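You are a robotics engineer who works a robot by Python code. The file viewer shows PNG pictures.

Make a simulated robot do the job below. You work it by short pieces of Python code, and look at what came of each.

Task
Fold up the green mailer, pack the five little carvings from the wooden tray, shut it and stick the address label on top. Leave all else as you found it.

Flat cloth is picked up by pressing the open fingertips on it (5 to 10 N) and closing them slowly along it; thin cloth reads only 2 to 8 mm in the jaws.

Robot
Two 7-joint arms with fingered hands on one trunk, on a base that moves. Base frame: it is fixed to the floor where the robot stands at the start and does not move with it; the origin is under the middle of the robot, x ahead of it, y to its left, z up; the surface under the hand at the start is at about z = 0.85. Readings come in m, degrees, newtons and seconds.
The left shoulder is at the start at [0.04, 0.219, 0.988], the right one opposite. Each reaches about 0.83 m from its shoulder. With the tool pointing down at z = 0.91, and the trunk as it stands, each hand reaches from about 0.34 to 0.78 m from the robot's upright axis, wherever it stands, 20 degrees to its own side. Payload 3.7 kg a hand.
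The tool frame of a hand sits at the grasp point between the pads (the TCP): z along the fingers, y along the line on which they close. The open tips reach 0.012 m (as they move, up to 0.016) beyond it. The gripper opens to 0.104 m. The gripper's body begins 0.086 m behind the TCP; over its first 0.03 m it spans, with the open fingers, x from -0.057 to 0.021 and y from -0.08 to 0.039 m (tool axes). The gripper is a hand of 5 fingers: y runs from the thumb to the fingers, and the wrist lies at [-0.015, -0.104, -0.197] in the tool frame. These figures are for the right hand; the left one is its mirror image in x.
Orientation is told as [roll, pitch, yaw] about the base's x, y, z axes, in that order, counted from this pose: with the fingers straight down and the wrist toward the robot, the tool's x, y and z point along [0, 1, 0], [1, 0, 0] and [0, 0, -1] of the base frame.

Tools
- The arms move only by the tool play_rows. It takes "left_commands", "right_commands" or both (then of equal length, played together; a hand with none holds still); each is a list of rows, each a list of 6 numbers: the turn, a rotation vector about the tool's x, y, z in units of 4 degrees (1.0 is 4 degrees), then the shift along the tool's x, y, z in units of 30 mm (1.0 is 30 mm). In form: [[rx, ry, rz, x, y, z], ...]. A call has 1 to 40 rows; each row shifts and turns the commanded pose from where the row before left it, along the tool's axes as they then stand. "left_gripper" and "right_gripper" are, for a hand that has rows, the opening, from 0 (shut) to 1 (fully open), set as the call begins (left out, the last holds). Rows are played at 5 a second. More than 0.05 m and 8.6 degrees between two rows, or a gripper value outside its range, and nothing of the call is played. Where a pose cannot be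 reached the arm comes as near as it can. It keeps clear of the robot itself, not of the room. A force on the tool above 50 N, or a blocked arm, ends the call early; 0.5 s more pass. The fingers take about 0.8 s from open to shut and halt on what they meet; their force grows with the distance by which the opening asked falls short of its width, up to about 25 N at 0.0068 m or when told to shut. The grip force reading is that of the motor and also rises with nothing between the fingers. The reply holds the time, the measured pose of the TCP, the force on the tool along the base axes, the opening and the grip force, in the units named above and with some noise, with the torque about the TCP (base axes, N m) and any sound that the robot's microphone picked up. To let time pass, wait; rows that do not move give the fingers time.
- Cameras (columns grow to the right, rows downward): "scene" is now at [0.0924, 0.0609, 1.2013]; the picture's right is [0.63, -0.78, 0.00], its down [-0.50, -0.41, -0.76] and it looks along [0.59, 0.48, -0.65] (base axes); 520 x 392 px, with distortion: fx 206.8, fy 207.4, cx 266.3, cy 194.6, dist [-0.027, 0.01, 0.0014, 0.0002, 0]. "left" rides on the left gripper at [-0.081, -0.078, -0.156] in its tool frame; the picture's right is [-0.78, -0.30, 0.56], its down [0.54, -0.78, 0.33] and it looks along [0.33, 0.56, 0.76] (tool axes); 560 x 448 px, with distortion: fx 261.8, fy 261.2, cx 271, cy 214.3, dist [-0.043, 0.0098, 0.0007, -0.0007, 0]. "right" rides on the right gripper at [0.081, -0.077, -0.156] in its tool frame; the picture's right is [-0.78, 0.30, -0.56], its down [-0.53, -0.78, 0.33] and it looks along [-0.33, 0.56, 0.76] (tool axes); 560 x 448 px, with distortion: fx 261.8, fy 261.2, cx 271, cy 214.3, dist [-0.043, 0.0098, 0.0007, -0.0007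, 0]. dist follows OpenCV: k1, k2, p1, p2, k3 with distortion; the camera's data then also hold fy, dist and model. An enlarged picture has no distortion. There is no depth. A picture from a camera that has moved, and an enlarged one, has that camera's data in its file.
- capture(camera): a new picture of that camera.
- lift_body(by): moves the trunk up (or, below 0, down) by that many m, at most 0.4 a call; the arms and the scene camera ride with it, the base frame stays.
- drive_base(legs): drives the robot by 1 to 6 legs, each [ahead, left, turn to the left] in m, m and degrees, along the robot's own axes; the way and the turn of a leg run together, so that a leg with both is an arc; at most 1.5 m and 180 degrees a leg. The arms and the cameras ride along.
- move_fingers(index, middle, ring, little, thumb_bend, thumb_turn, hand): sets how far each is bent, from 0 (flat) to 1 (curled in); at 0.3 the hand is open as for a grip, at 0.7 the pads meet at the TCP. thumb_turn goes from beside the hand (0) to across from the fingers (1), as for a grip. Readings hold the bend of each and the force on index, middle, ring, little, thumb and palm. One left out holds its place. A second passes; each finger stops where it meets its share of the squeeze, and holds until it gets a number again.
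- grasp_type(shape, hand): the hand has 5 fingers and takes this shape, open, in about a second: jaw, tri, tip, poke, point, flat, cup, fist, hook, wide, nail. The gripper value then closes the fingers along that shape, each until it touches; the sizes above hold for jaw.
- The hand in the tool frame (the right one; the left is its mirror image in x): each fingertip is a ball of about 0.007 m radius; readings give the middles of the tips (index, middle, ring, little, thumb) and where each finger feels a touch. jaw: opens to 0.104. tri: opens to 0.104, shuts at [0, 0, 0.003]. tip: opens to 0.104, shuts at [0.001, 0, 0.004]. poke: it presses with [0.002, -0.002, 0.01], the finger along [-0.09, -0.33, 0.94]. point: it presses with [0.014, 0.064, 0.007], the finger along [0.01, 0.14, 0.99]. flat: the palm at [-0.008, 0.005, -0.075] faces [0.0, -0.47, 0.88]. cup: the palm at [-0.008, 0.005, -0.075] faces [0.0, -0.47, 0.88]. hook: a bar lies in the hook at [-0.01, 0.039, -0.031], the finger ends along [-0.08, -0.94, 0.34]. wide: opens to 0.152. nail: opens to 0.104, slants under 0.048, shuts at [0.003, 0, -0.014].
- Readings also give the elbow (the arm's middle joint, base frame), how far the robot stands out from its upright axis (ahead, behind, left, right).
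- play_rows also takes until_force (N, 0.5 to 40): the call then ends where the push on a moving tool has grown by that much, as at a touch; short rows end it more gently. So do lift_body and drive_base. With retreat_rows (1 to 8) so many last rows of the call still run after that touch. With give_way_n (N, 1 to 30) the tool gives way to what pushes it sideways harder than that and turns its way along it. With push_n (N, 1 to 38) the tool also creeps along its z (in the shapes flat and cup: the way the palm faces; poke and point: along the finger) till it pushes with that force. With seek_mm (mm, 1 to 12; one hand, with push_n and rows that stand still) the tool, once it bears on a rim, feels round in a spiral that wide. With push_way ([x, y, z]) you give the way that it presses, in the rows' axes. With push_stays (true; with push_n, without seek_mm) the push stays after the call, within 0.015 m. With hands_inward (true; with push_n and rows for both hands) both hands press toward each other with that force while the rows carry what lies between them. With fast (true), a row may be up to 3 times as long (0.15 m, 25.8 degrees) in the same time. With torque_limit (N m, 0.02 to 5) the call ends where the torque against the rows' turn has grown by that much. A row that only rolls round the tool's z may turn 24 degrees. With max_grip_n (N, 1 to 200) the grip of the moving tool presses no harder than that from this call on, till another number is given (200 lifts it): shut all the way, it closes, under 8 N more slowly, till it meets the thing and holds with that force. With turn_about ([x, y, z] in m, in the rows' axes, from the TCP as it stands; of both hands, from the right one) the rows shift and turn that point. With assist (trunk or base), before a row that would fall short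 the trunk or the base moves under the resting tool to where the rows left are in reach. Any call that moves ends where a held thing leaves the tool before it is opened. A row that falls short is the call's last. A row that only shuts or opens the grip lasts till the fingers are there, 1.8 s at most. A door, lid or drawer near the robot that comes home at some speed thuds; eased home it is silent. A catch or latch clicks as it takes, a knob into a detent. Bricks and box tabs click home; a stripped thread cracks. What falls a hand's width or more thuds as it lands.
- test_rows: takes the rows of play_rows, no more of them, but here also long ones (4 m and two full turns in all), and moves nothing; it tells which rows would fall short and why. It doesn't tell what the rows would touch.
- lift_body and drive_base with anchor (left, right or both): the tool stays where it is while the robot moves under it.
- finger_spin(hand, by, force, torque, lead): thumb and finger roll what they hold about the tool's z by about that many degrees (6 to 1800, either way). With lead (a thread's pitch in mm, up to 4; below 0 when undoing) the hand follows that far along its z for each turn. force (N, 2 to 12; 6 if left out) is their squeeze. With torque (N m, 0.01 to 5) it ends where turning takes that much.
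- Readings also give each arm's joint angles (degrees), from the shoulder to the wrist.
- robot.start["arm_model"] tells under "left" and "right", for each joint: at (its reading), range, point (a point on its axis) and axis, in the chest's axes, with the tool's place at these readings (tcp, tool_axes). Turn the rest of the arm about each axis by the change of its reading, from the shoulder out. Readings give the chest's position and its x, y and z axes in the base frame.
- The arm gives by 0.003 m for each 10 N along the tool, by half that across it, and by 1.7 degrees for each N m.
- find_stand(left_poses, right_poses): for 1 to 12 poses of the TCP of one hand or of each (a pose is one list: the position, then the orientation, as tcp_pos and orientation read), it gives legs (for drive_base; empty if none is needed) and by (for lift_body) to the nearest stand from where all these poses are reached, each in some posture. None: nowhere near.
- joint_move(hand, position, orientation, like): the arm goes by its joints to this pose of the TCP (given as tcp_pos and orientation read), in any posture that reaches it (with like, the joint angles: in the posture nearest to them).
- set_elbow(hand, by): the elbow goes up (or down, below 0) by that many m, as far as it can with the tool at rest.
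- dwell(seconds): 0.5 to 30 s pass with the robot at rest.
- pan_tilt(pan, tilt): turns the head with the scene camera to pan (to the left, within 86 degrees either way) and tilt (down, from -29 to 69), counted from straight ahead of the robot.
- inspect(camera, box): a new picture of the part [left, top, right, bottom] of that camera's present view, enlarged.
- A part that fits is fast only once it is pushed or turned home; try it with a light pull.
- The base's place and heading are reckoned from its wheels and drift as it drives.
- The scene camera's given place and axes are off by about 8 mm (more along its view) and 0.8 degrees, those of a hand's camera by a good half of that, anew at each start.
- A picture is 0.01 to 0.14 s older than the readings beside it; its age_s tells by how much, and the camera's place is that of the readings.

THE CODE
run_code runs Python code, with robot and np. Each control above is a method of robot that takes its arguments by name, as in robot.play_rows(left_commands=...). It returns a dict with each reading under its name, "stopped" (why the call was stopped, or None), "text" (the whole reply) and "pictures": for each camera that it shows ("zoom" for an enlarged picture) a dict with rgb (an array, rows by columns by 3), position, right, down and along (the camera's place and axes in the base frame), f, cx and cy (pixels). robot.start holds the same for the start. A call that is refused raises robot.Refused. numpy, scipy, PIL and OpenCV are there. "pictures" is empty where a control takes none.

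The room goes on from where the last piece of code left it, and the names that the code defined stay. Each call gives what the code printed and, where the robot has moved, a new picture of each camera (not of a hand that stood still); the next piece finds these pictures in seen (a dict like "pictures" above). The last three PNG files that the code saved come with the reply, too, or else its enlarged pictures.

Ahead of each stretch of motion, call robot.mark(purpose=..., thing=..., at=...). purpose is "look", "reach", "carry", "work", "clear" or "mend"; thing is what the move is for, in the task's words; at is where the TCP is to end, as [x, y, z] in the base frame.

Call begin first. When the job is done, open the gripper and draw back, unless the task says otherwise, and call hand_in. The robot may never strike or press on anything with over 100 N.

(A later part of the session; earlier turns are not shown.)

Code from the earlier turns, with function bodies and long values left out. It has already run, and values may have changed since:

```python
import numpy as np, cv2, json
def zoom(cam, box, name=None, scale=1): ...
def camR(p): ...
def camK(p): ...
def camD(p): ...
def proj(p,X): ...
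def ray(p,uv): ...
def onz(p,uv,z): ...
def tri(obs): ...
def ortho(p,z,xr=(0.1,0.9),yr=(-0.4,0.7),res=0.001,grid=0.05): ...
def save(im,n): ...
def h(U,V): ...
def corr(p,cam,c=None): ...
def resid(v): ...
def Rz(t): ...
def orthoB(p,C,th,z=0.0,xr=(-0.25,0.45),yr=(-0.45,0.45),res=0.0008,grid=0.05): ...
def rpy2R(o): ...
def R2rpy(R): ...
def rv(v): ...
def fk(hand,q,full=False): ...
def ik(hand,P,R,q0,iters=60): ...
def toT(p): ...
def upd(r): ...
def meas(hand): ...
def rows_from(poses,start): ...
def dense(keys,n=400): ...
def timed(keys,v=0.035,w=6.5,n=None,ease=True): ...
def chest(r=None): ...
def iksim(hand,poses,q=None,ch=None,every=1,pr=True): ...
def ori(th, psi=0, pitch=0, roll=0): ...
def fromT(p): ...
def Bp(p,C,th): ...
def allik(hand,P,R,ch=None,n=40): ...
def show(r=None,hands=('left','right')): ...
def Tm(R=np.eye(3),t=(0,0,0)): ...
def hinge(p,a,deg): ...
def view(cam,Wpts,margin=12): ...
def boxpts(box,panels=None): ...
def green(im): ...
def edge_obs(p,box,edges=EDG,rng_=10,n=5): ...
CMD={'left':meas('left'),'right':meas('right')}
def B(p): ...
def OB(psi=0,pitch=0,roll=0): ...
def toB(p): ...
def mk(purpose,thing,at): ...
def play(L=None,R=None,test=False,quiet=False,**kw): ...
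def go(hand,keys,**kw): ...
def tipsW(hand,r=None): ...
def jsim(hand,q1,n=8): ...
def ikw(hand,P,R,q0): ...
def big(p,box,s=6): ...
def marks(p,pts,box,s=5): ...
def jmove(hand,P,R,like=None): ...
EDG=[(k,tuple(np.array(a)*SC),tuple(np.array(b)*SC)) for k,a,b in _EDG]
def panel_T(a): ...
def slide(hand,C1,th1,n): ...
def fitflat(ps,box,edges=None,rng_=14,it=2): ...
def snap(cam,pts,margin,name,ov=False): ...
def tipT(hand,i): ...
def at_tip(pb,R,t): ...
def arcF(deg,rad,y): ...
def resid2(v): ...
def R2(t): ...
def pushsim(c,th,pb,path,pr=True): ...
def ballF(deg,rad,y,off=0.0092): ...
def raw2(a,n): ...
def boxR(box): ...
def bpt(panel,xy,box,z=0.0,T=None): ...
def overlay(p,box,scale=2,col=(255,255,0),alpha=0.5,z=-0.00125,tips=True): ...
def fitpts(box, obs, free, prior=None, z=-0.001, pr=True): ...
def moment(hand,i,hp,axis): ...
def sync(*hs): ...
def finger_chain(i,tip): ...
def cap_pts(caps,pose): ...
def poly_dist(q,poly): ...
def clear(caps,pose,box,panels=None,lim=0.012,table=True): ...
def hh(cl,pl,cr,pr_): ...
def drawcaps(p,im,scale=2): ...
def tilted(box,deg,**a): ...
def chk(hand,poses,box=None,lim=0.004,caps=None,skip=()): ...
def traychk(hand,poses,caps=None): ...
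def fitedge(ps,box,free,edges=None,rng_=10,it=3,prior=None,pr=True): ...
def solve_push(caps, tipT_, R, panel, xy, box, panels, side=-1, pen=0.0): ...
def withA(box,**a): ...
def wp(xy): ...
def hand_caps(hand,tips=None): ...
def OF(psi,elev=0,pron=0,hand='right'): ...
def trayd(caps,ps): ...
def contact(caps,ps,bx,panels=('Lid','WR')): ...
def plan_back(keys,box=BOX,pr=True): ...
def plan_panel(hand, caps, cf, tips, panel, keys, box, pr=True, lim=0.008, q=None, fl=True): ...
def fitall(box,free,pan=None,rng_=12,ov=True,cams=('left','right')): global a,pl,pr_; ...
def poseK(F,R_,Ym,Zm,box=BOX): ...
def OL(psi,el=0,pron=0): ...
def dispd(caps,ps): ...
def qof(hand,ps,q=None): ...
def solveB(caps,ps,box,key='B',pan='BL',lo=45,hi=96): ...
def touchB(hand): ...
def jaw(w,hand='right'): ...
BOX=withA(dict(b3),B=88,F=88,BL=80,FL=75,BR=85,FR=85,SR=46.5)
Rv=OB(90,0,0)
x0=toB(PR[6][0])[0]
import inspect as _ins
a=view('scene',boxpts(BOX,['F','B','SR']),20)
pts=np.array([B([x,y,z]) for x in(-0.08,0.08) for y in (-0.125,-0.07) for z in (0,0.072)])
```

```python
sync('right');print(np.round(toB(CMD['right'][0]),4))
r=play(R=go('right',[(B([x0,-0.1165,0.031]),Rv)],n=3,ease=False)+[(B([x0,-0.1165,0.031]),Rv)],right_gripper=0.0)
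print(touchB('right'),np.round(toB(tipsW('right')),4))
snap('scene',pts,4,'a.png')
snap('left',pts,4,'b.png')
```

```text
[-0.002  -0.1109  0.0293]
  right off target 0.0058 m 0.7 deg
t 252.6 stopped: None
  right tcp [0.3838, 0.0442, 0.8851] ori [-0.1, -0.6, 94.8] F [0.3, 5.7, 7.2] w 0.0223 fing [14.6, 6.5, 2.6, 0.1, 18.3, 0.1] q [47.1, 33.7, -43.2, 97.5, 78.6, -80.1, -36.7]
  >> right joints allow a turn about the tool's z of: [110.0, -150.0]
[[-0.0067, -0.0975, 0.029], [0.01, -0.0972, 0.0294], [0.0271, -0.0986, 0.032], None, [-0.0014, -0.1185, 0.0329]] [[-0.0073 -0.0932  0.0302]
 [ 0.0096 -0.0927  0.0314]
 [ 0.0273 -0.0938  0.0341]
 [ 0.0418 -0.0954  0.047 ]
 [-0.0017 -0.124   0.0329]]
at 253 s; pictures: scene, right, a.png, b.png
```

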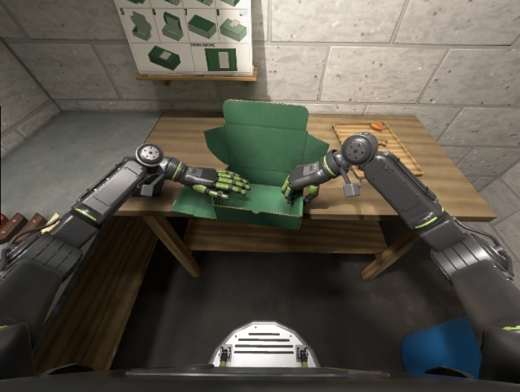

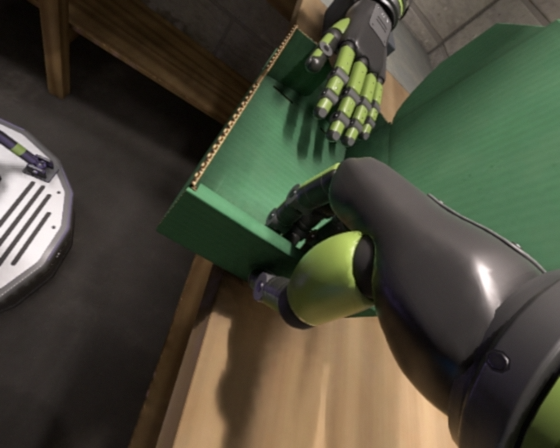

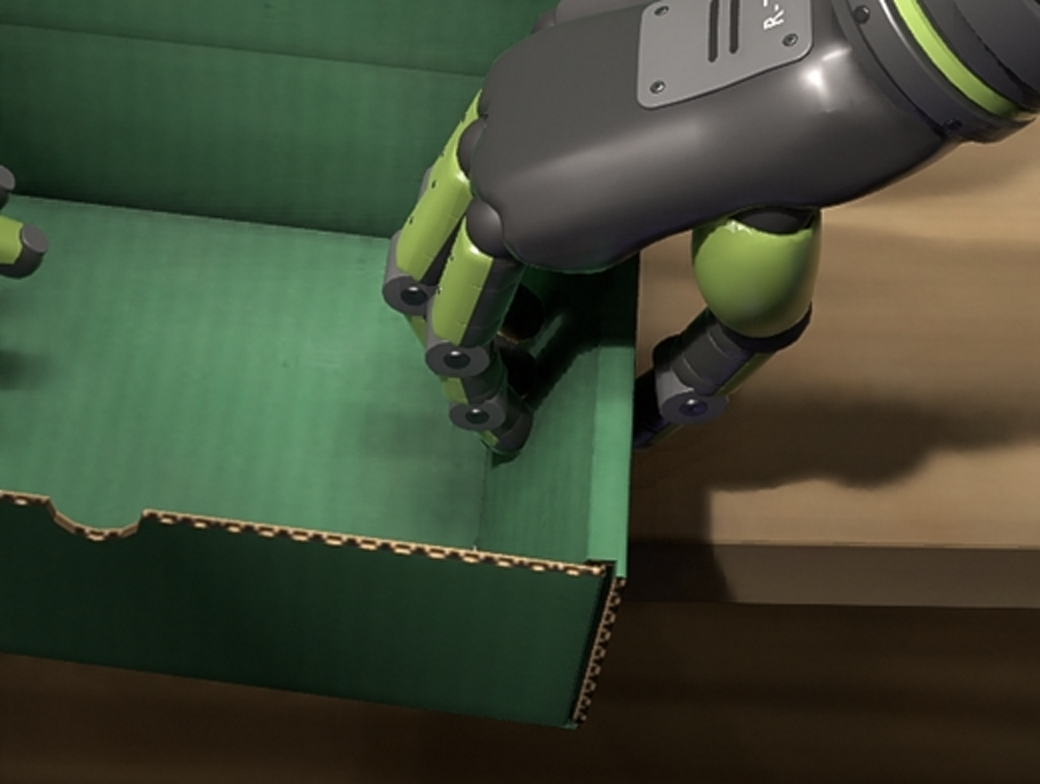

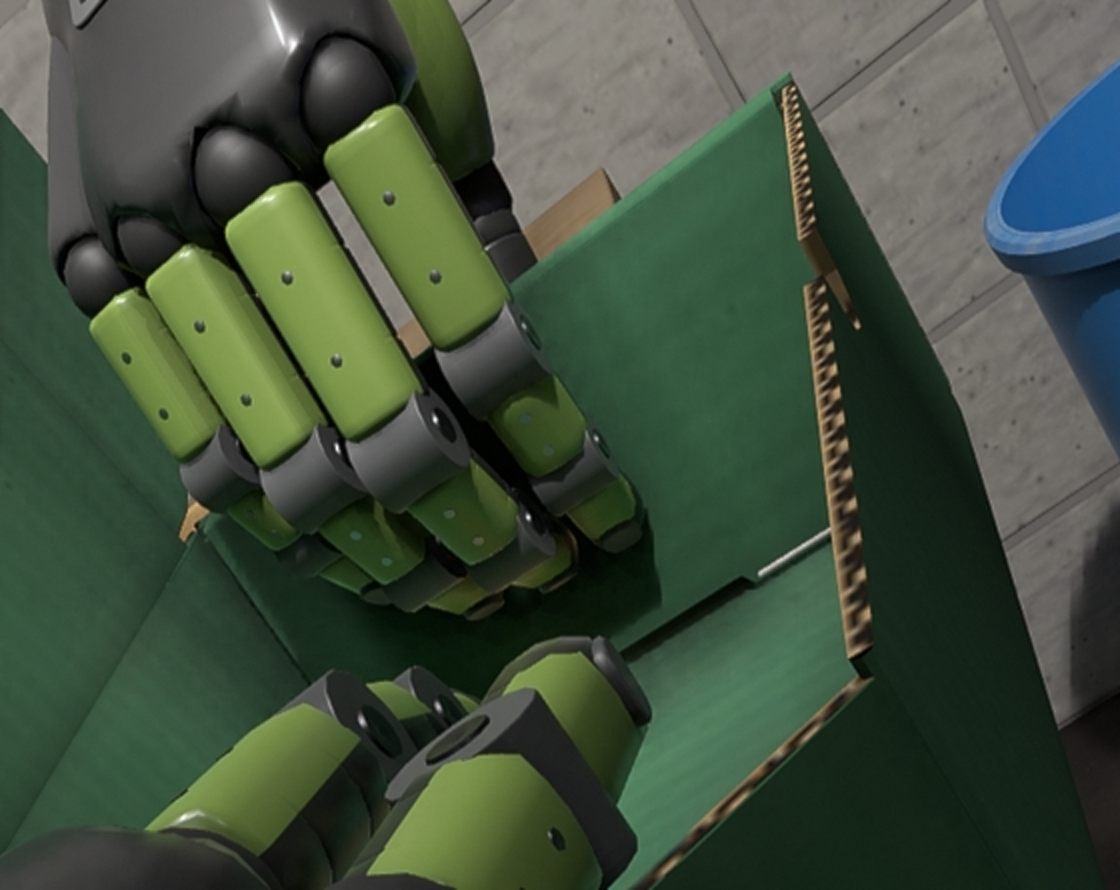

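```python
pc=np.array([B([x,y,z]) for x in(-0.085,-0.055) for y in (-0.125,-0.10) for z in (0.055,0.078)])
A1=snap('scene',pc,6,'a.png')
A2=snap('left',pc,14,'b.png')
A3=snap('right',pc,14,'c.png')
print(EDG if len(str(EDG))<3000 else str(EDG)[:3000])
```

```text
[('F', (np.float64(-0.144525), np.float64(0.1025)), (np.float64(-0.144525), np.float64(0.020499999999999997))), ('F', (np.float64(-0.144525), np.float64(-0.1025)), (np.float64(-0.144525), np.float64(-0.020499999999999997))), ('Flap', (np.float64(0.35567499999999996), np.float64(0.07175)), (np.float64(0.35567499999999996), np.float64(-0.0))), ('IL', (np.float64(-0.07257), np.float64(0.199875)), (np.float64(-0.0700075), np.float64(0.255225))), ('IL', (np.float64(0.07257), np.float64(0.199875)), (np.float64(0.0700075), np.float64(0.255225))), ('IL', (np.float64(-0.018449999999999998), np.float64(0.2606575)), (np.float64(0.018449999999999998), np.float64(0.2606575))), ('FL', (np.float64(-0.09019999999999999), np.float64(0.18654999999999997)), (np.float64(-0.12094999999999999), np.float64(0.18654999999999997))), ('BL', (np.float64(0.09019999999999999), np.float64(0.18654999999999997)), (np.float64(0.12094999999999999), np.float64(0.18654999999999997))), ('FL', (np.float64(-0.1419625), np.float64(0.12299999999999998)), (np.float64(-0.1399125), np.float64(0.1558))), ('BL', (np.float64(0.1409375), np.float64(0.1435)), (np.float64(0.1399125), np.float64(0.158875))), ('WL', (np.float64(0.21524999999999997), np.float64(0.167075)), (np.float64(0.26137499999999997), np.float64(0.167075))), ('WL', (np.float64(0.2690625), np.float64(0.1599)), (np.float64(0.28495), np.float64(0.1153125))), ('IR', (np.float64(-0.07257), np.float64(-0.199875)), (np.float64(-0.0700075), np.float64(-0.255225))), ('IR', (np.float64(0.07257), np.float64(-0.199875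)), (np.float64(0.0700075), np.float64(-0.255225))), ('IR', (np.float64(-0.018449999999999998), np.float64(-0.2606575)), (np.float64(0.018449999999999998), np.float64(-0.2606575))), ('FR', (np.float64(-0.09019999999999999), np.float64(-0.18654999999999997)), (np.float64(-0.12094999999999999), np.float64(-0.18654999999999997))), ('BR', (np.float64(0.09019999999999999), np.float64(-0.18654999999999997)), (np.float64(0.12094999999999999), np.float64(-0.18654999999999997))), ('FR', (np.float64(-0.1419625), np.float64(-0.12299999999999998)), (np.float64(-0.1399125), np.float64(-0.1558))), ('BR', (np.float64(0.1409375), np.float64(-0.1435)), (np.float64(0.1399125), np.float64(-0.158875))), ('WR', (np.float64(0.21524999999999997), np.float64(-0.167075)), (np.float64(0.26137499999999997), np.float64(-0.167075))), ('WR', (np.float64(0.2690625), np.float64(-0.1599)), (np.float64(0.28495), np.float64(-0.1153125)))]
at 253 s; pictures: a.png, b.png, c.png
```

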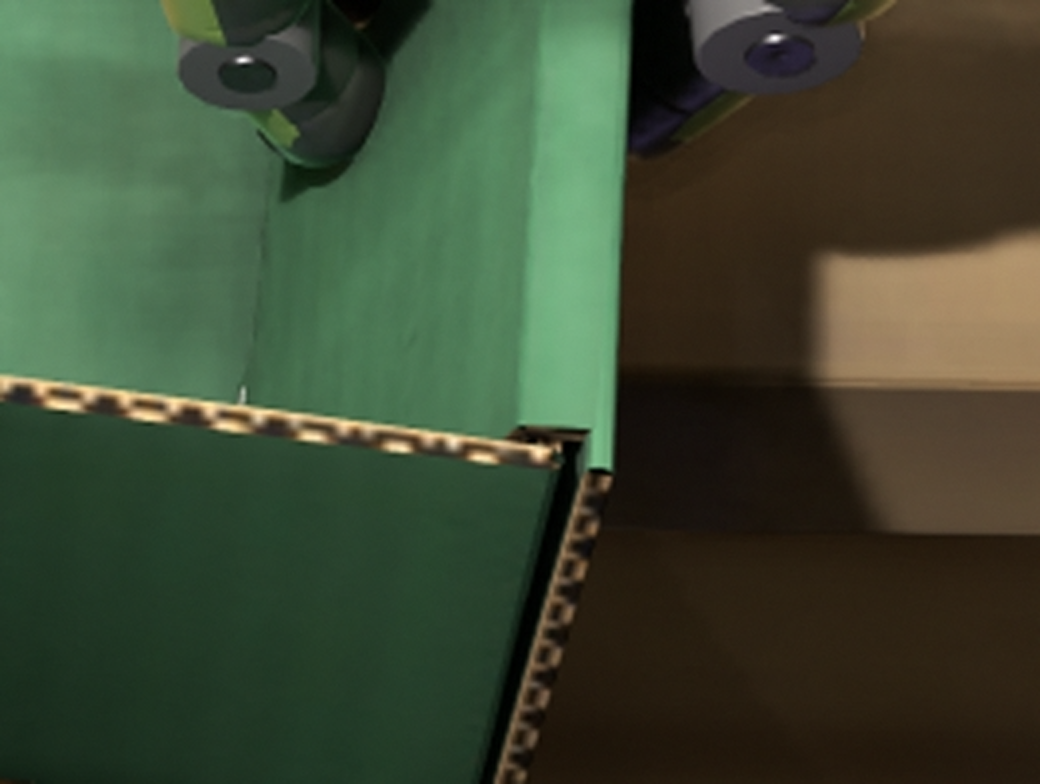

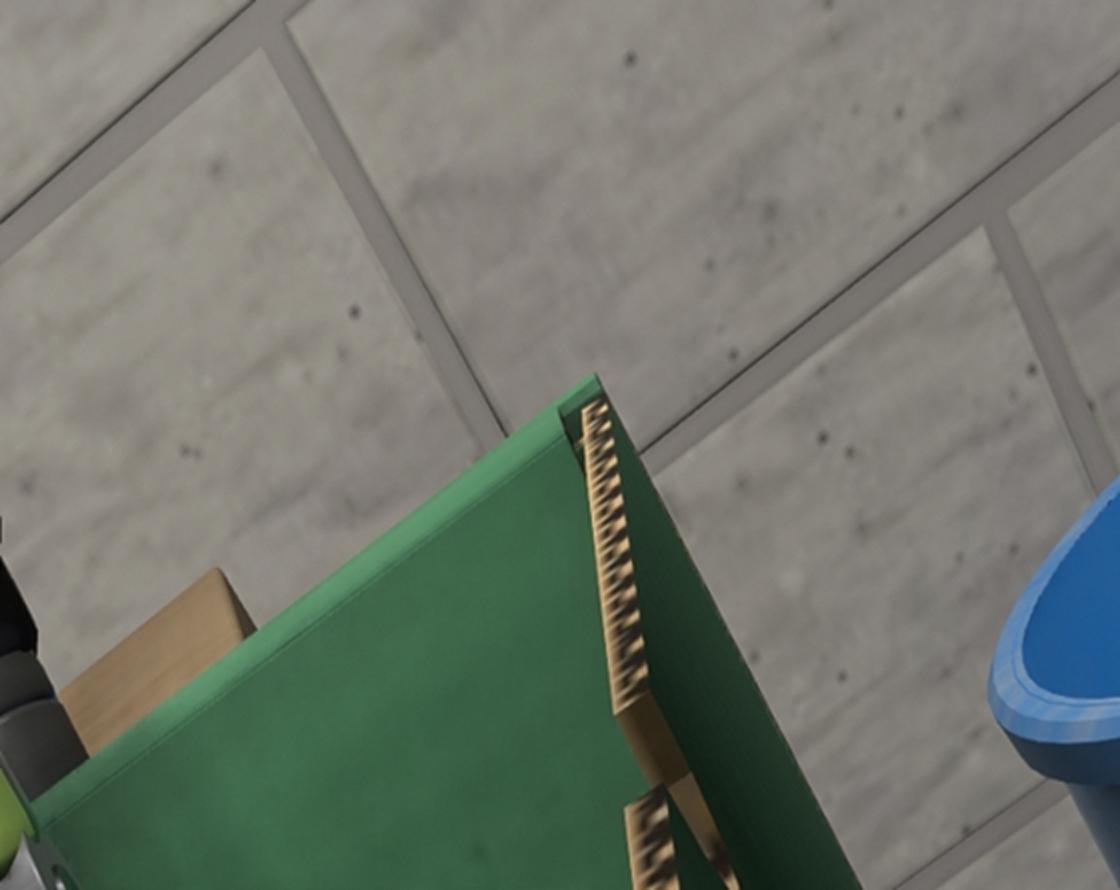

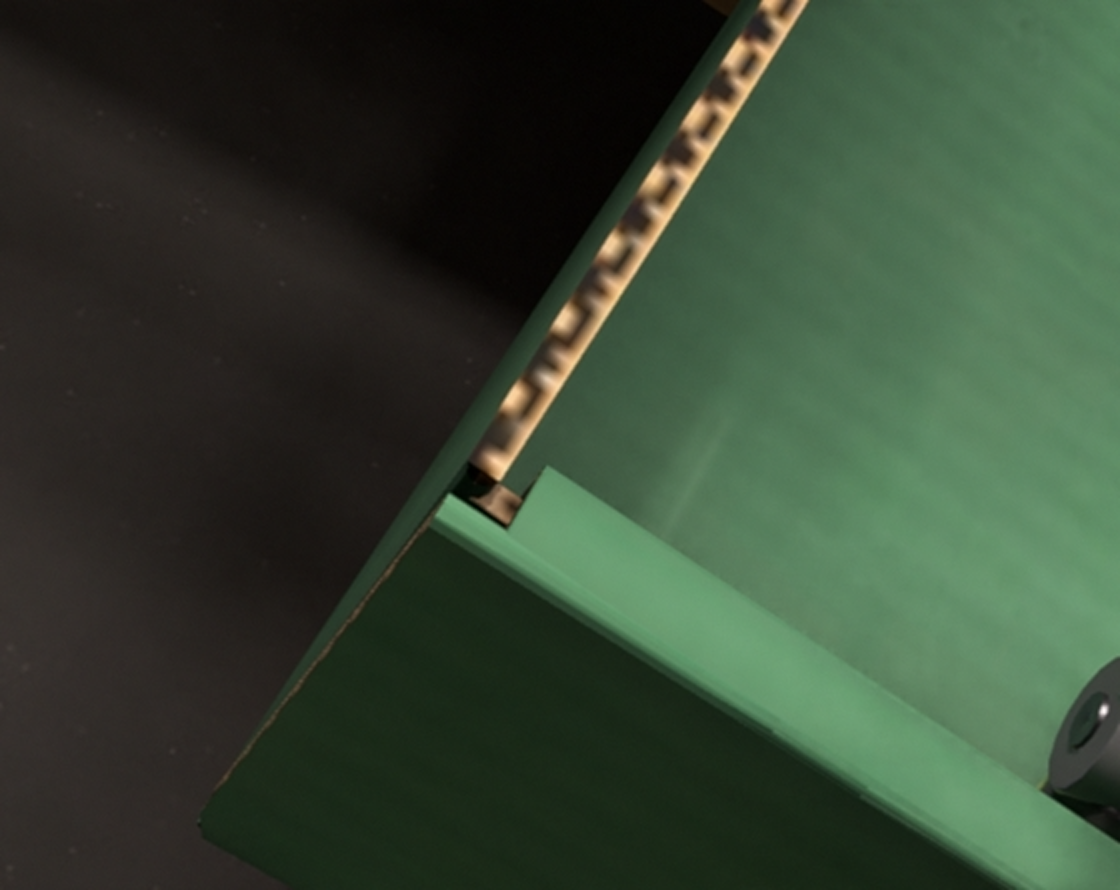

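```python
bx=withA(BOX,F=90,B=89,SR=90,TR=98,IR=65,FR=88,BR=88,FL=68,BL=68)
b2=fitall(bx,['x','y','th','F','B','SR','IR'],cams=('left',))
bx=b2
capsR=hand_caps('right')
for c in capsR: print(c[0],np.round(c[1],3),np.round(c[2],3),c[3])
for Z in (0.031,0.02,0.013):
    for w in (0.033,0.02,0.008):
        cp=hand_caps('right',jaw(w))
        print(Z,w,clear(cp,(B([x0,-0.1185+w/2-0.002,Z]),Rv),bx,lim=0.01))
```

```text
C T [0.4023 0.0688 0.8512] th 4.8 pit 0.0 rol 0.0 {'F': 75.6, 'B': 89.4, 'FL': 68.0, 'FR': 88.0, 'BL': 68.0, 'BR': 88.0, 'WR': 5.0, 'SR': 55.7, 'TR': 98.0, 'IR': -22.5} [23, 23] res 0.34
index1 [ 0.007  0.024 -0.07 ] [ 0.007  0.04  -0.033] 0.0095
index2 [ 0.007  0.04  -0.033] [ 0.006  0.034 -0.012] 0.0085
index3 [ 0.006  0.034 -0.012] [0.006 0.018 0.004] 0.0072
middle1 [-0.011  0.026 -0.07 ] [-0.011  0.048 -0.032] 0.0095
middle2 [-0.011  0.048 -0.032] [-0.011  0.039 -0.009] 0.0085
middle3 [-0.011  0.039 -0.009] [-0.011  0.019  0.003] 0.0072
ring1 [-0.028  0.024 -0.072] [-0.028  0.042 -0.035] 0.0095
ring2 [-0.028  0.042 -0.035] [-0.028  0.035 -0.014] 0.0085
ring3 [-0.028  0.035 -0.014] [-0.028  0.018  0.   ] 0.0072
little1 [-0.044  0.018 -0.078] [-0.043  0.031 -0.048] 0.0095
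little2 [-0.043  0.031 -0.048] [-0.043  0.028 -0.029] 0.0085
little3 [-0.043  0.028 -0.029] [-0.043  0.016 -0.013] 0.0072
thumb3 [ 0.002 -0.019 -0.018] [ 0.001 -0.014  0.003] 0.008
thumbIP [-0.002 -0.019 -0.018] [ 0.006 -0.019 -0.018] 0.009
thumb2 [ 0.001 -0.025 -0.044] [ 0.002 -0.019 -0.018] 0.009
thenar [ 0.006 -0.03  -0.092] [ 0.003 -0.027 -0.061] 0.016
palm [ 0.006  0.017 -0.077] [-0.001 -0.05  -0.128] 0.016
palm [-0.017  0.017 -0.077] [-0.015 -0.05  -0.128] 0.016
palm [-0.041  0.017 -0.077] [-0.029 -0.05  -0.128] 0.016
wrist [-0.015 -0.068 -0.148] [-0.015 -0.104 -0.197] 0.04
camera [ 0.084 -0.083 -0.166] [ 0.084 -0.083 -0.166] 0.024
camarm [ 0.08  -0.083 -0.166] [ 0.    -0.085 -0.17 ] 0.008
0.031 0.033 [('IR', 'palm', -10.4), ('SR', 'thumb3', -6.9), ('TR', 'thumb2', 5.1), ('FR', 'thumb3', 7.0), ('BR', 'thumb3', 8.2)]
0.031 0.02 [('IR', 'palm', -14.3), ('SR', 'thumb3', -6.4), ('TR', 'thumb2', 3.0), ('FR', 'thumb3', 7.1), ('BR', 'thumb3', 8.2)]
0.031 0.008 [('IR', 'palm', -16.0), ('SR', 'thumb3', -6.0), ('BR', 'little3', -0.5), ('FR', 'index3', 1.0), ('TR', 'thumb2', 1.0)]
0.02 0.033 [('IR', 'palm', -16.8), ('SR', 'thumb3', -8.7), ('TR', 'thumb2', 4.1), ('base', 'middle3', 6.1), ('FR', 'thumbIP', 7.5), ('BR', 'thumb3', 8.1), ('table', 'thumb3', 8.3)]
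0.02 0.02 [('IR', 'palm', -16.0), ('SR', 'thumb3', -8.8), ('TR', 'thumb2', 1.2), ('base', 'middle3', 7.0), ('FR', 'thumb3', 8.0), ('BR', 'thumb3', 8.1), ('table', 'thumb3', 9.2)]
0.02 0.008 [('IR', 'palm', -17.2), ('SR', 'thumb3', -8.8), ('TR', 'thumb2', -1.4), ('BR', 'little3', -0.5), ('FR', 'index3', 1.6), ('base', 'middle3', 7.8), ('table', 'thumb3', 10.0)]
0.013 0.033 [('IR', 'thenar', -17.1), ('SR', 'thumb3', -8.7), ('base', 'middle3', -0.9), ('table', 'thumb3', 1.3), ('TR', 'thenar', 2.7), ('FR', 'thenar', 7.2), ('BR', 'thumb3', 8.1)]
0.013 0.02 [('IR', 'palm', -17.1), ('SR', 'thumb3', -8.8), ('base', 'middle3', -0.0), ('TR', 'thenar', 0.0), ('table', 'thumb3', 2.2), ('BR', 'thumb3', 8.1), ('FR', 'thumbIP', 8.7)]
0.013 0.008 [('IR', 'palm', -16.1), ('SR', 'thumb3', -9.2), ('TR', 'thenar', -1.7), ('BR', 'little3', -0.5), ('base', 'middle3', 0.8), ('table', 'thumb3', 3.0), ('FR', 'index3', 5.3)]
at 253 s; pictures: a.png, b.png, c.png
```

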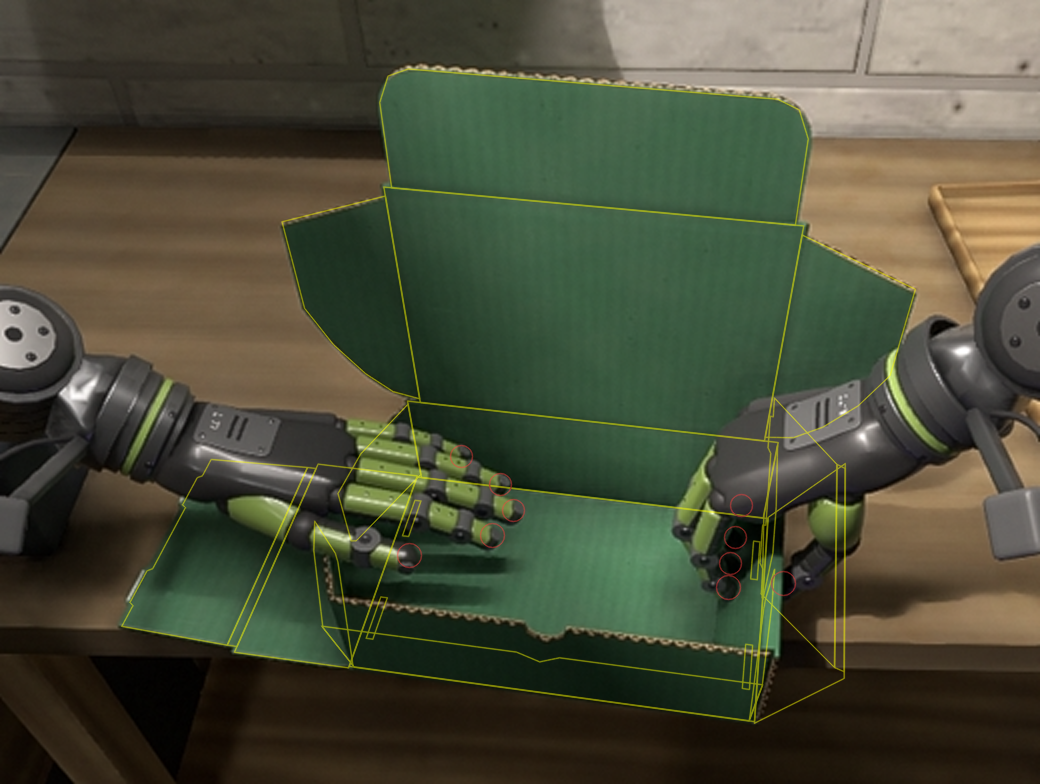

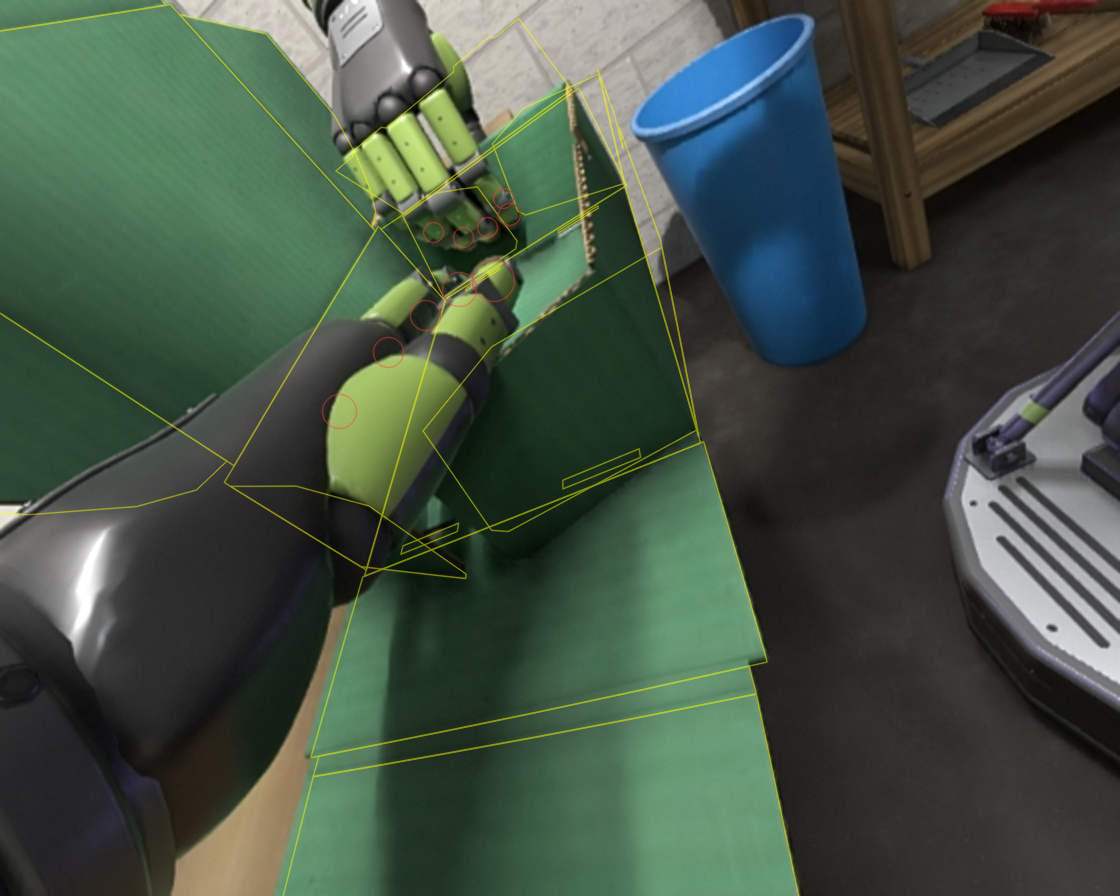

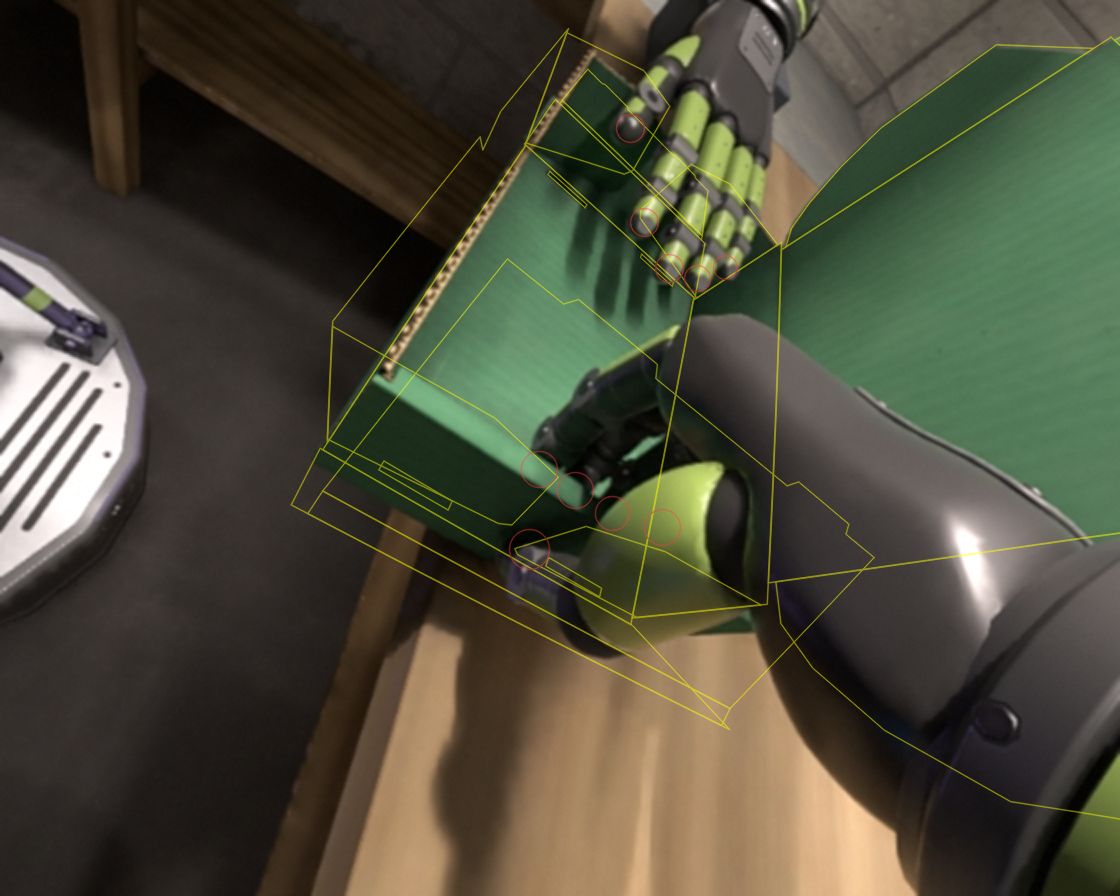

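```python
EDG0=list(EDG)
bx=withA(BOX,F=90,B=89,SR=90,TR=98,IR=65,FR=88,BR=88,FL=68,BL=68)
EDG[:]=[e for e in EDG0 if e[0] in('Flap','IL','WL','WR')]
bx=fitall(bx,['x','y','th','B'],cams=('left',),ov=False)
EDG[:]=EDG0
A1=view('scene',pts,4);A2=view('left',pts,4)
save(overlay(A1,bx),'a.png');save(overlay(A2,bx),'b.png')
for Z in (0.031,0.02,0.016,0.013):
    for w in (0.033,0.02,0.008):
        cp=hand_caps('right',jaw(w))
        print(Z,w,clear(cp,(B([x0,-0.1215+w/2,Z]),Rv),bx,lim=0.01))
print(np.round((tipsW('right')-bx['C'])@boxR(bx),4))
```

```text
C T [0.4018 0.0696 0.8512] th 4.6 pit 0.0 rol 0.0 {'F': 90.0, 'B': 89.1, 'FL': 68.0, 'FR': 88.0, 'BL': 68.0, 'BR': 88.0, 'WR': 5.0, 'SR': 90.0, 'TR': 98.0, 'IR': 65.0} [21, 14] res 0.35
0.031 0.033 [('IR', 'middle3', 5.1), ('SR', 'thumb3', 7.4), ('FR', 'thumb3', 8.0), ('BR', 'thumb3', 9.3)]
0.031 0.02 [('IR', 'middle3', -7.1), ('SR', 'thumb3', 7.4), ('FR', 'thumb3', 8.0), ('BR', 'thumb3', 9.3)]
0.031 0.008 [('IR', 'middle3', -8.2), ('BR', 'little3', -2.0), ('FR', 'index3', -0.8), ('SR', 'little3', -0.2), ('TR', 'little2', 7.6)]
0.02 0.033 [('IR', 'middle3', 1.9), ('base', 'middle3', 6.1), ('SR', 'thenar', 6.5), ('TR', 'thenar', 6.5), ('FR', 'thumb3', 8.0), ('table', 'thumb3', 8.3), ('BR', 'thumb3', 9.2)]
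0.02 0.02 [('IR', 'ring3', -8.1), ('base', 'middle3', 7.0), ('SR', 'thumb3', 7.4), ('FR', 'thumb3', 8.0), ('BR', 'thumb3', 9.2), ('table', 'thumb3', 9.2)]
0.02 0.008 [('IR', 'middle3', -8.2), ('BR', 'little3', -2.1), ('FR', 'index3', -0.8), ('SR', 'little3', -0.2), ('base', 'middle3', 7.8), ('TR', 'little1', 9.1), ('table', 'thumb3', 10.0)]
0.016 0.033 [('IR', 'middle3', 0.7), ('base', 'middle3', 2.1), ('table', 'thumb3', 4.3), ('SR', 'thenar', 4.8), ('TR', 'thenar', 4.8), ('FR', 'thumb3', 8.0), ('BR', 'thumb3', 9.2)]
0.016 0.02 [('IR', 'middle3', -8.3), ('base', 'middle3', 3.0), ('table', 'thumb3', 5.2), ('SR', 'thumb3', 7.4), ('FR', 'thumb3', 8.0), ('TR', 'thenar', 9.0), ('BR', 'thumb3', 9.2)]
0.016 0.008 [('IR', 'little3', -8.4), ('BR', 'little3', -2.1), ('FR', 'index3', -0.8), ('SR', 'little3', -0.2), ('base', 'middle3', 3.8), ('table', 'thumb3', 6.0), ('TR', 'little1', 7.6)]
0.013 0.033 [('base', 'middle3', -0.9), ('IR', 'middle3', -0.2), ('table', 'thumb3', 1.3), ('SR', 'thenar', 4.0), ('TR', 'thenar', 4.0), ('FR', 'thumb3', 8.0), ('BR', 'thumb3', 9.2)]
0.013 0.02 [('IR', 'middle3', -7.7), ('base', 'middle3', -0.0), ('table', 'thumb3', 2.2), ('SR', 'thumb3', 7.4), ('FR', 'thumb3', 8.0), ('TR', 'thenar', 8.3), ('BR', 'thumb3', 9.2)]
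0.013 0.008 [('IR', 'little3', -7.6), ('BR', 'little3', -2.1), ('FR', 'index3', -0.8), ('SR', 'little3', -0.2), ('base', 'middle3', 0.8), ('table', 'thumb3', 3.0), ('TR', 'little1', 6.5)]
[[-0.0073 -0.0962  0.0302]
 [ 0.0096 -0.0957  0.0314]
 [ 0.0273 -0.0969  0.0341]
 [ 0.0418 -0.0986  0.047 ]
 [-0.0018 -0.127   0.0329]]
at 253 s; pictures: a.png, b.png
```

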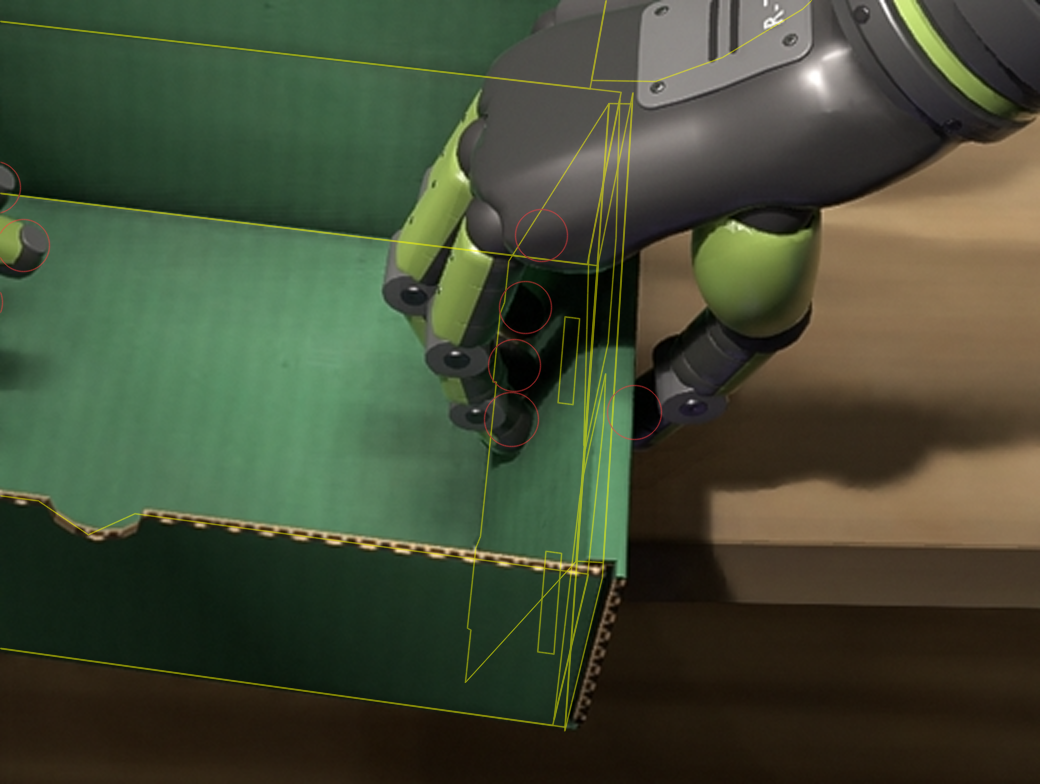

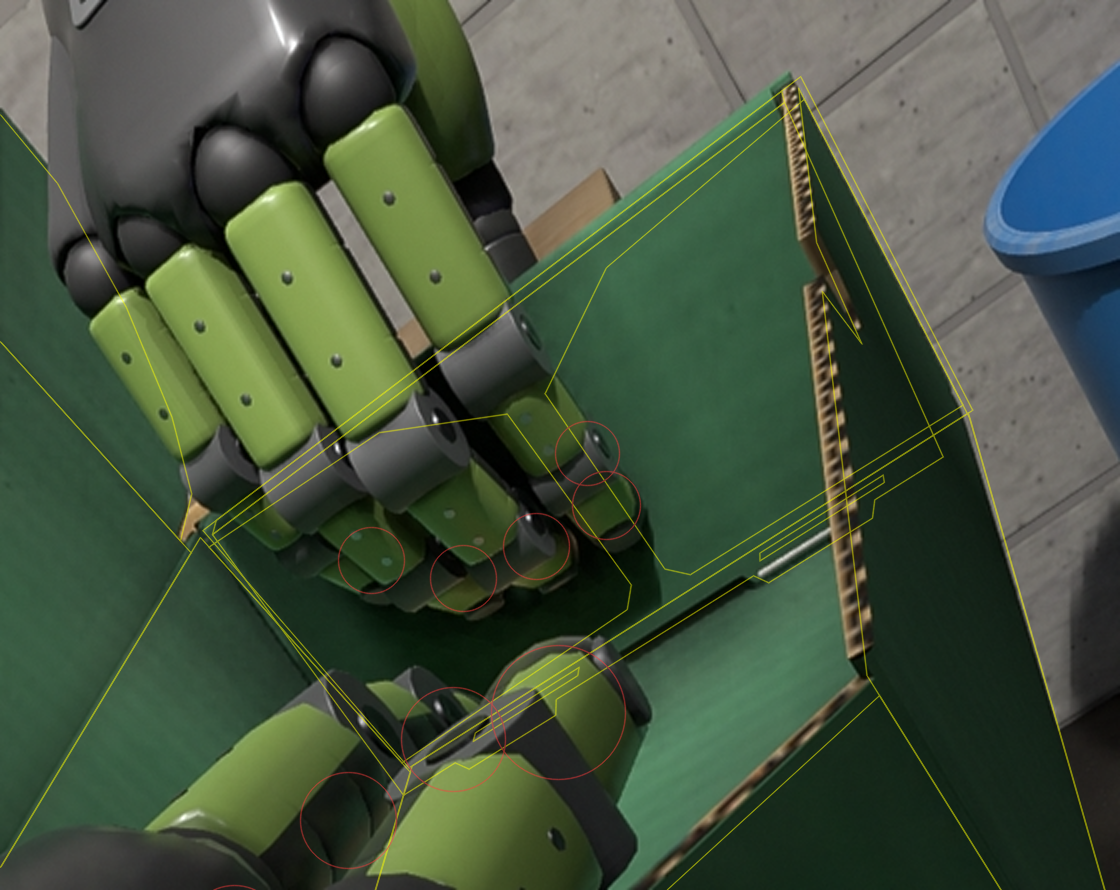

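```python
BXN=bx   # newer fit; hand targets stay in the old frame, in which the contacts were felt
sync('right')
mk('work','green mailer: right inner wall',B([x0,-0.112,0.015]))
r=play(R=go('right',[(B([x0,-0.105,0.031]),Rv),(B([x0,-0.1035,0.0145]),Rv)],n=4,ease=False),right_gripper=0.034/0.152)
print(touchB('right'),np.round(toB(tipsW('right')),4))
if r['stopped'] is None and r['right_force'][2]<6:
    r=play(R=go('right',[(B([x0,-0.109,0.0165]),Rv)],n=4,ease=False),right_gripper=0.0)
    print(touchB('right'),np.round(toB(tipsW('right')),4))
A1=view('scene',pts,4);A2=view('left',pts,4)
save(overlay(A1,bx),'a.png');save(overlay(A2,bx),'b.png')
```

```text
right off target 0.0015 m 0.7 deg
t 254.0 stopped: None
  right tcp [0.3822, 0.0529, 0.8644] ori [0.1, 0.6, 94.2] F [0.8, -0.3, 4.4] w 0.0348 fing [2.7, 0.2, 0.5, 0.0, 1.6, 0.0] q [46.3, 31.9, -45.0, 96.0, 75.7, -78.6, -36.2]
  >> right joints allow a turn about the tool's z of: [110.0, -150.0]
[[-0.0092, -0.0797, 0.0032], None, [0.0266, -0.085, 0.0106], None, [-0.0024, -0.1189, 0.011]] [[-0.0077 -0.0793  0.0087]
 [ 0.009  -0.0765  0.0097]
 [ 0.0258 -0.0808  0.0134]
 [ 0.0403 -0.0787  0.025 ]
 [-0.0018 -0.1255  0.0108]]
  right off target 0.0020 m 0.5 deg
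t 255.6 stopped: None
  right tcp [0.3818, 0.0487, 0.8679] ori [0.2, 0.4, 94.2] F [-0.7, 1.8, -0.6] w 0.0161 fing [14.2, 3.6, 0.9, 0.5, 14.4, 0.1] q [46.3, 32.5, -44.6, 96.3, 76.4, -79.0, -36.4]
  >> right joints allow a turn about the tool's z of: [110.0, -150.0]
[[-0.0108, -0.0976, 0.0131], [0.008, -0.0981, 0.0137], [0.0242, -0.0988, 0.017], [0.0399, -0.0967, 0.0284], [-0.0039, -0.1068, 0.017]] [[-0.0097 -0.0949  0.0137]
 [ 0.0083 -0.0929  0.014 ]
 [ 0.0246 -0.0921  0.0162]
 [ 0.0397 -0.0923  0.0289]
 [-0.0039 -0.113   0.0166]]
at 256 s; pictures: scene, right, a.png, b.png
```

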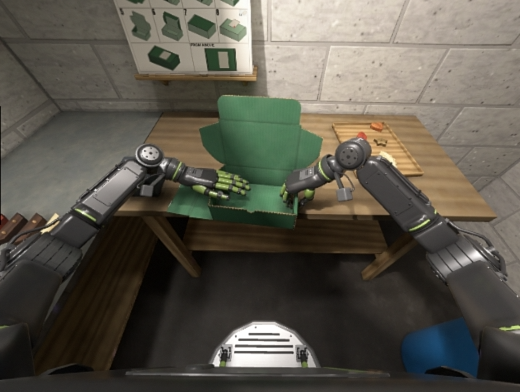

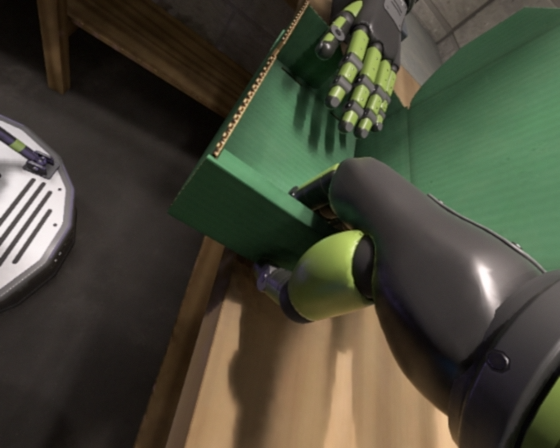

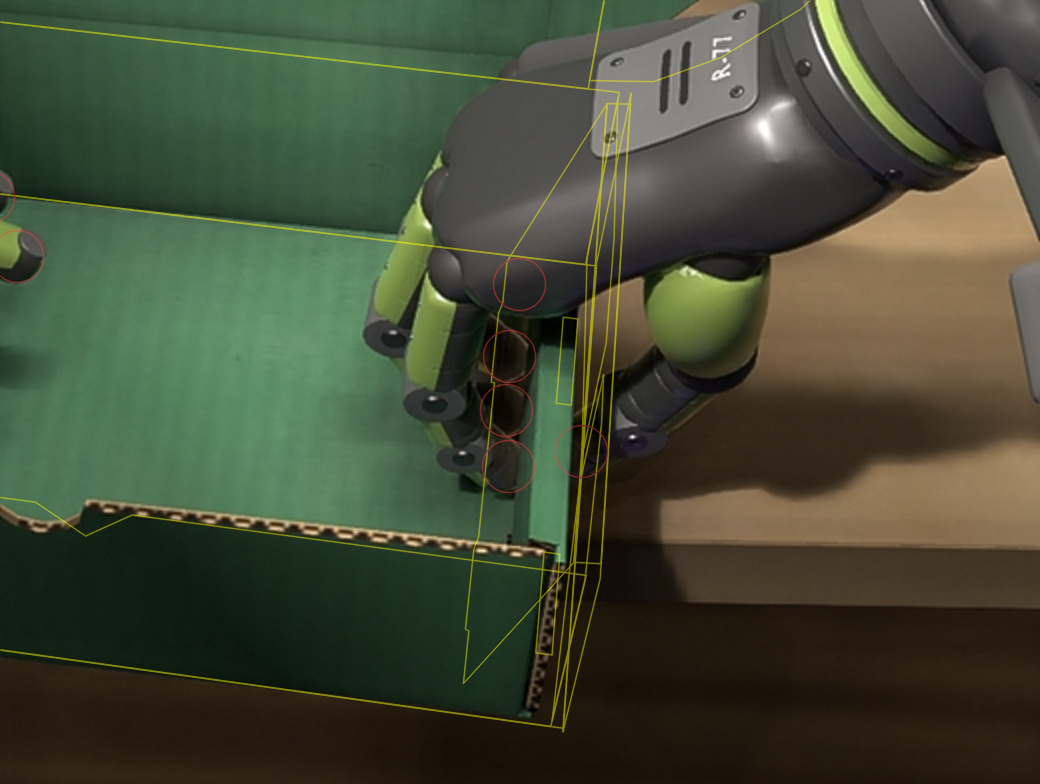

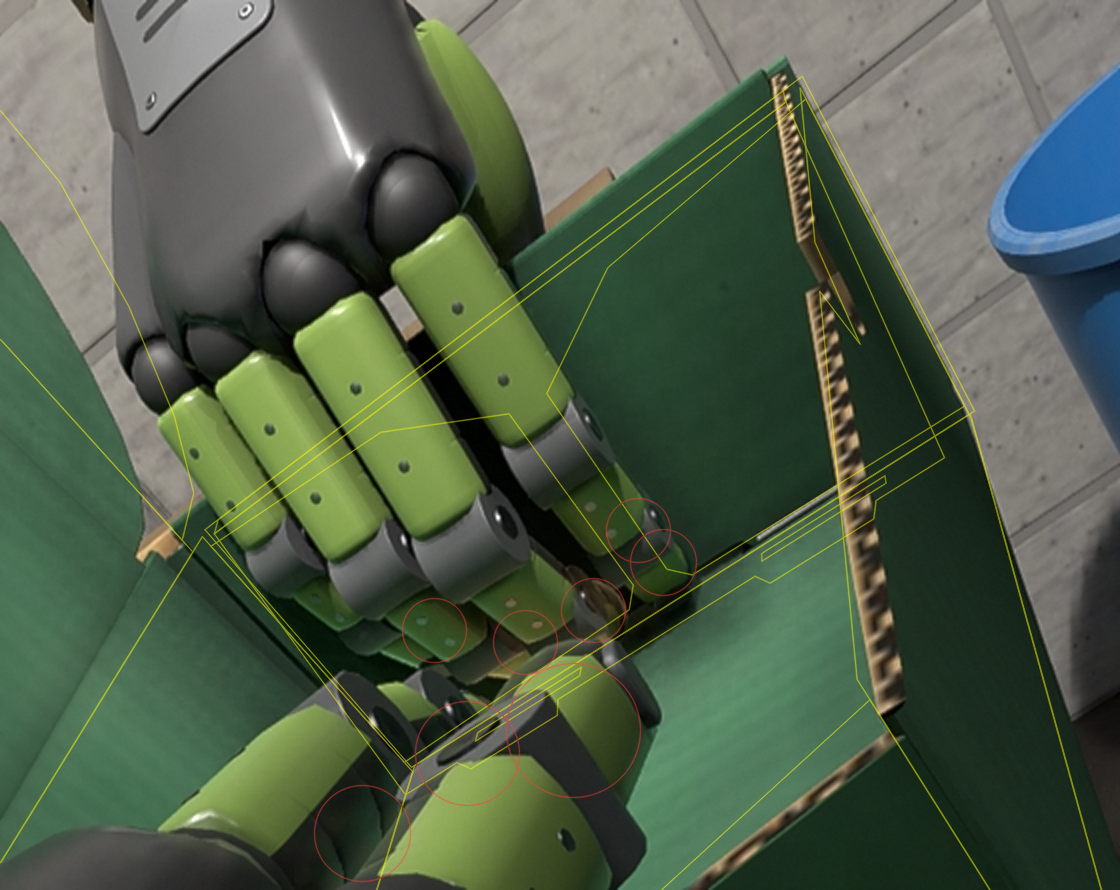

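```python
pt=np.array([B([x,y,z]) for x in(-0.06,-0.02) for y in (-0.105,-0.095) for z in (-0.003,0.008)])
snap('left',pt,8,'a.png')
pc=np.array([B([x,y,z]) for x in(-0.085,-0.02) for y in (-0.115,-0.09) for z in (0.0,0.078)])
snap('scene',pc,3,'b.png')
pc2=np.array([B([x,y,z]) for x in(-0.085,-0.055) for y in (-0.113,-0.09) for z in (0.055,0.078)])
snap('right',pc2,14,'c.png')
show()
```

```text
t 255.6 stopped: None
  left tcp [0.347, 0.2823, 0.8478] ori [-6.2, -18.7, -74.7] F [0.8, 0.0, 3.5] w 0.096 fing [0.0, 0.0, 0.0, 0.1, 3.1, 0.1] q [47.0, 37.8, -46.4, 74.4, 108.8, -76.1, -69.8]
  right tcp [0.3818, 0.0487, 0.8679] ori [0.2, 0.4, 94.2] F [-0.7, 1.8, -0.6] w 0.0161 fing [14.2, 3.6, 0.9, 0.5, 14.4, 0.1] q [46.3, 32.5, -44.6, 96.3, 76.4, -79.0, -36.4]
  >> right joints allow a turn about the tool's z of: [110.0, -150.0]
at 256 s; pictures: a.png, b.png, c.png
```

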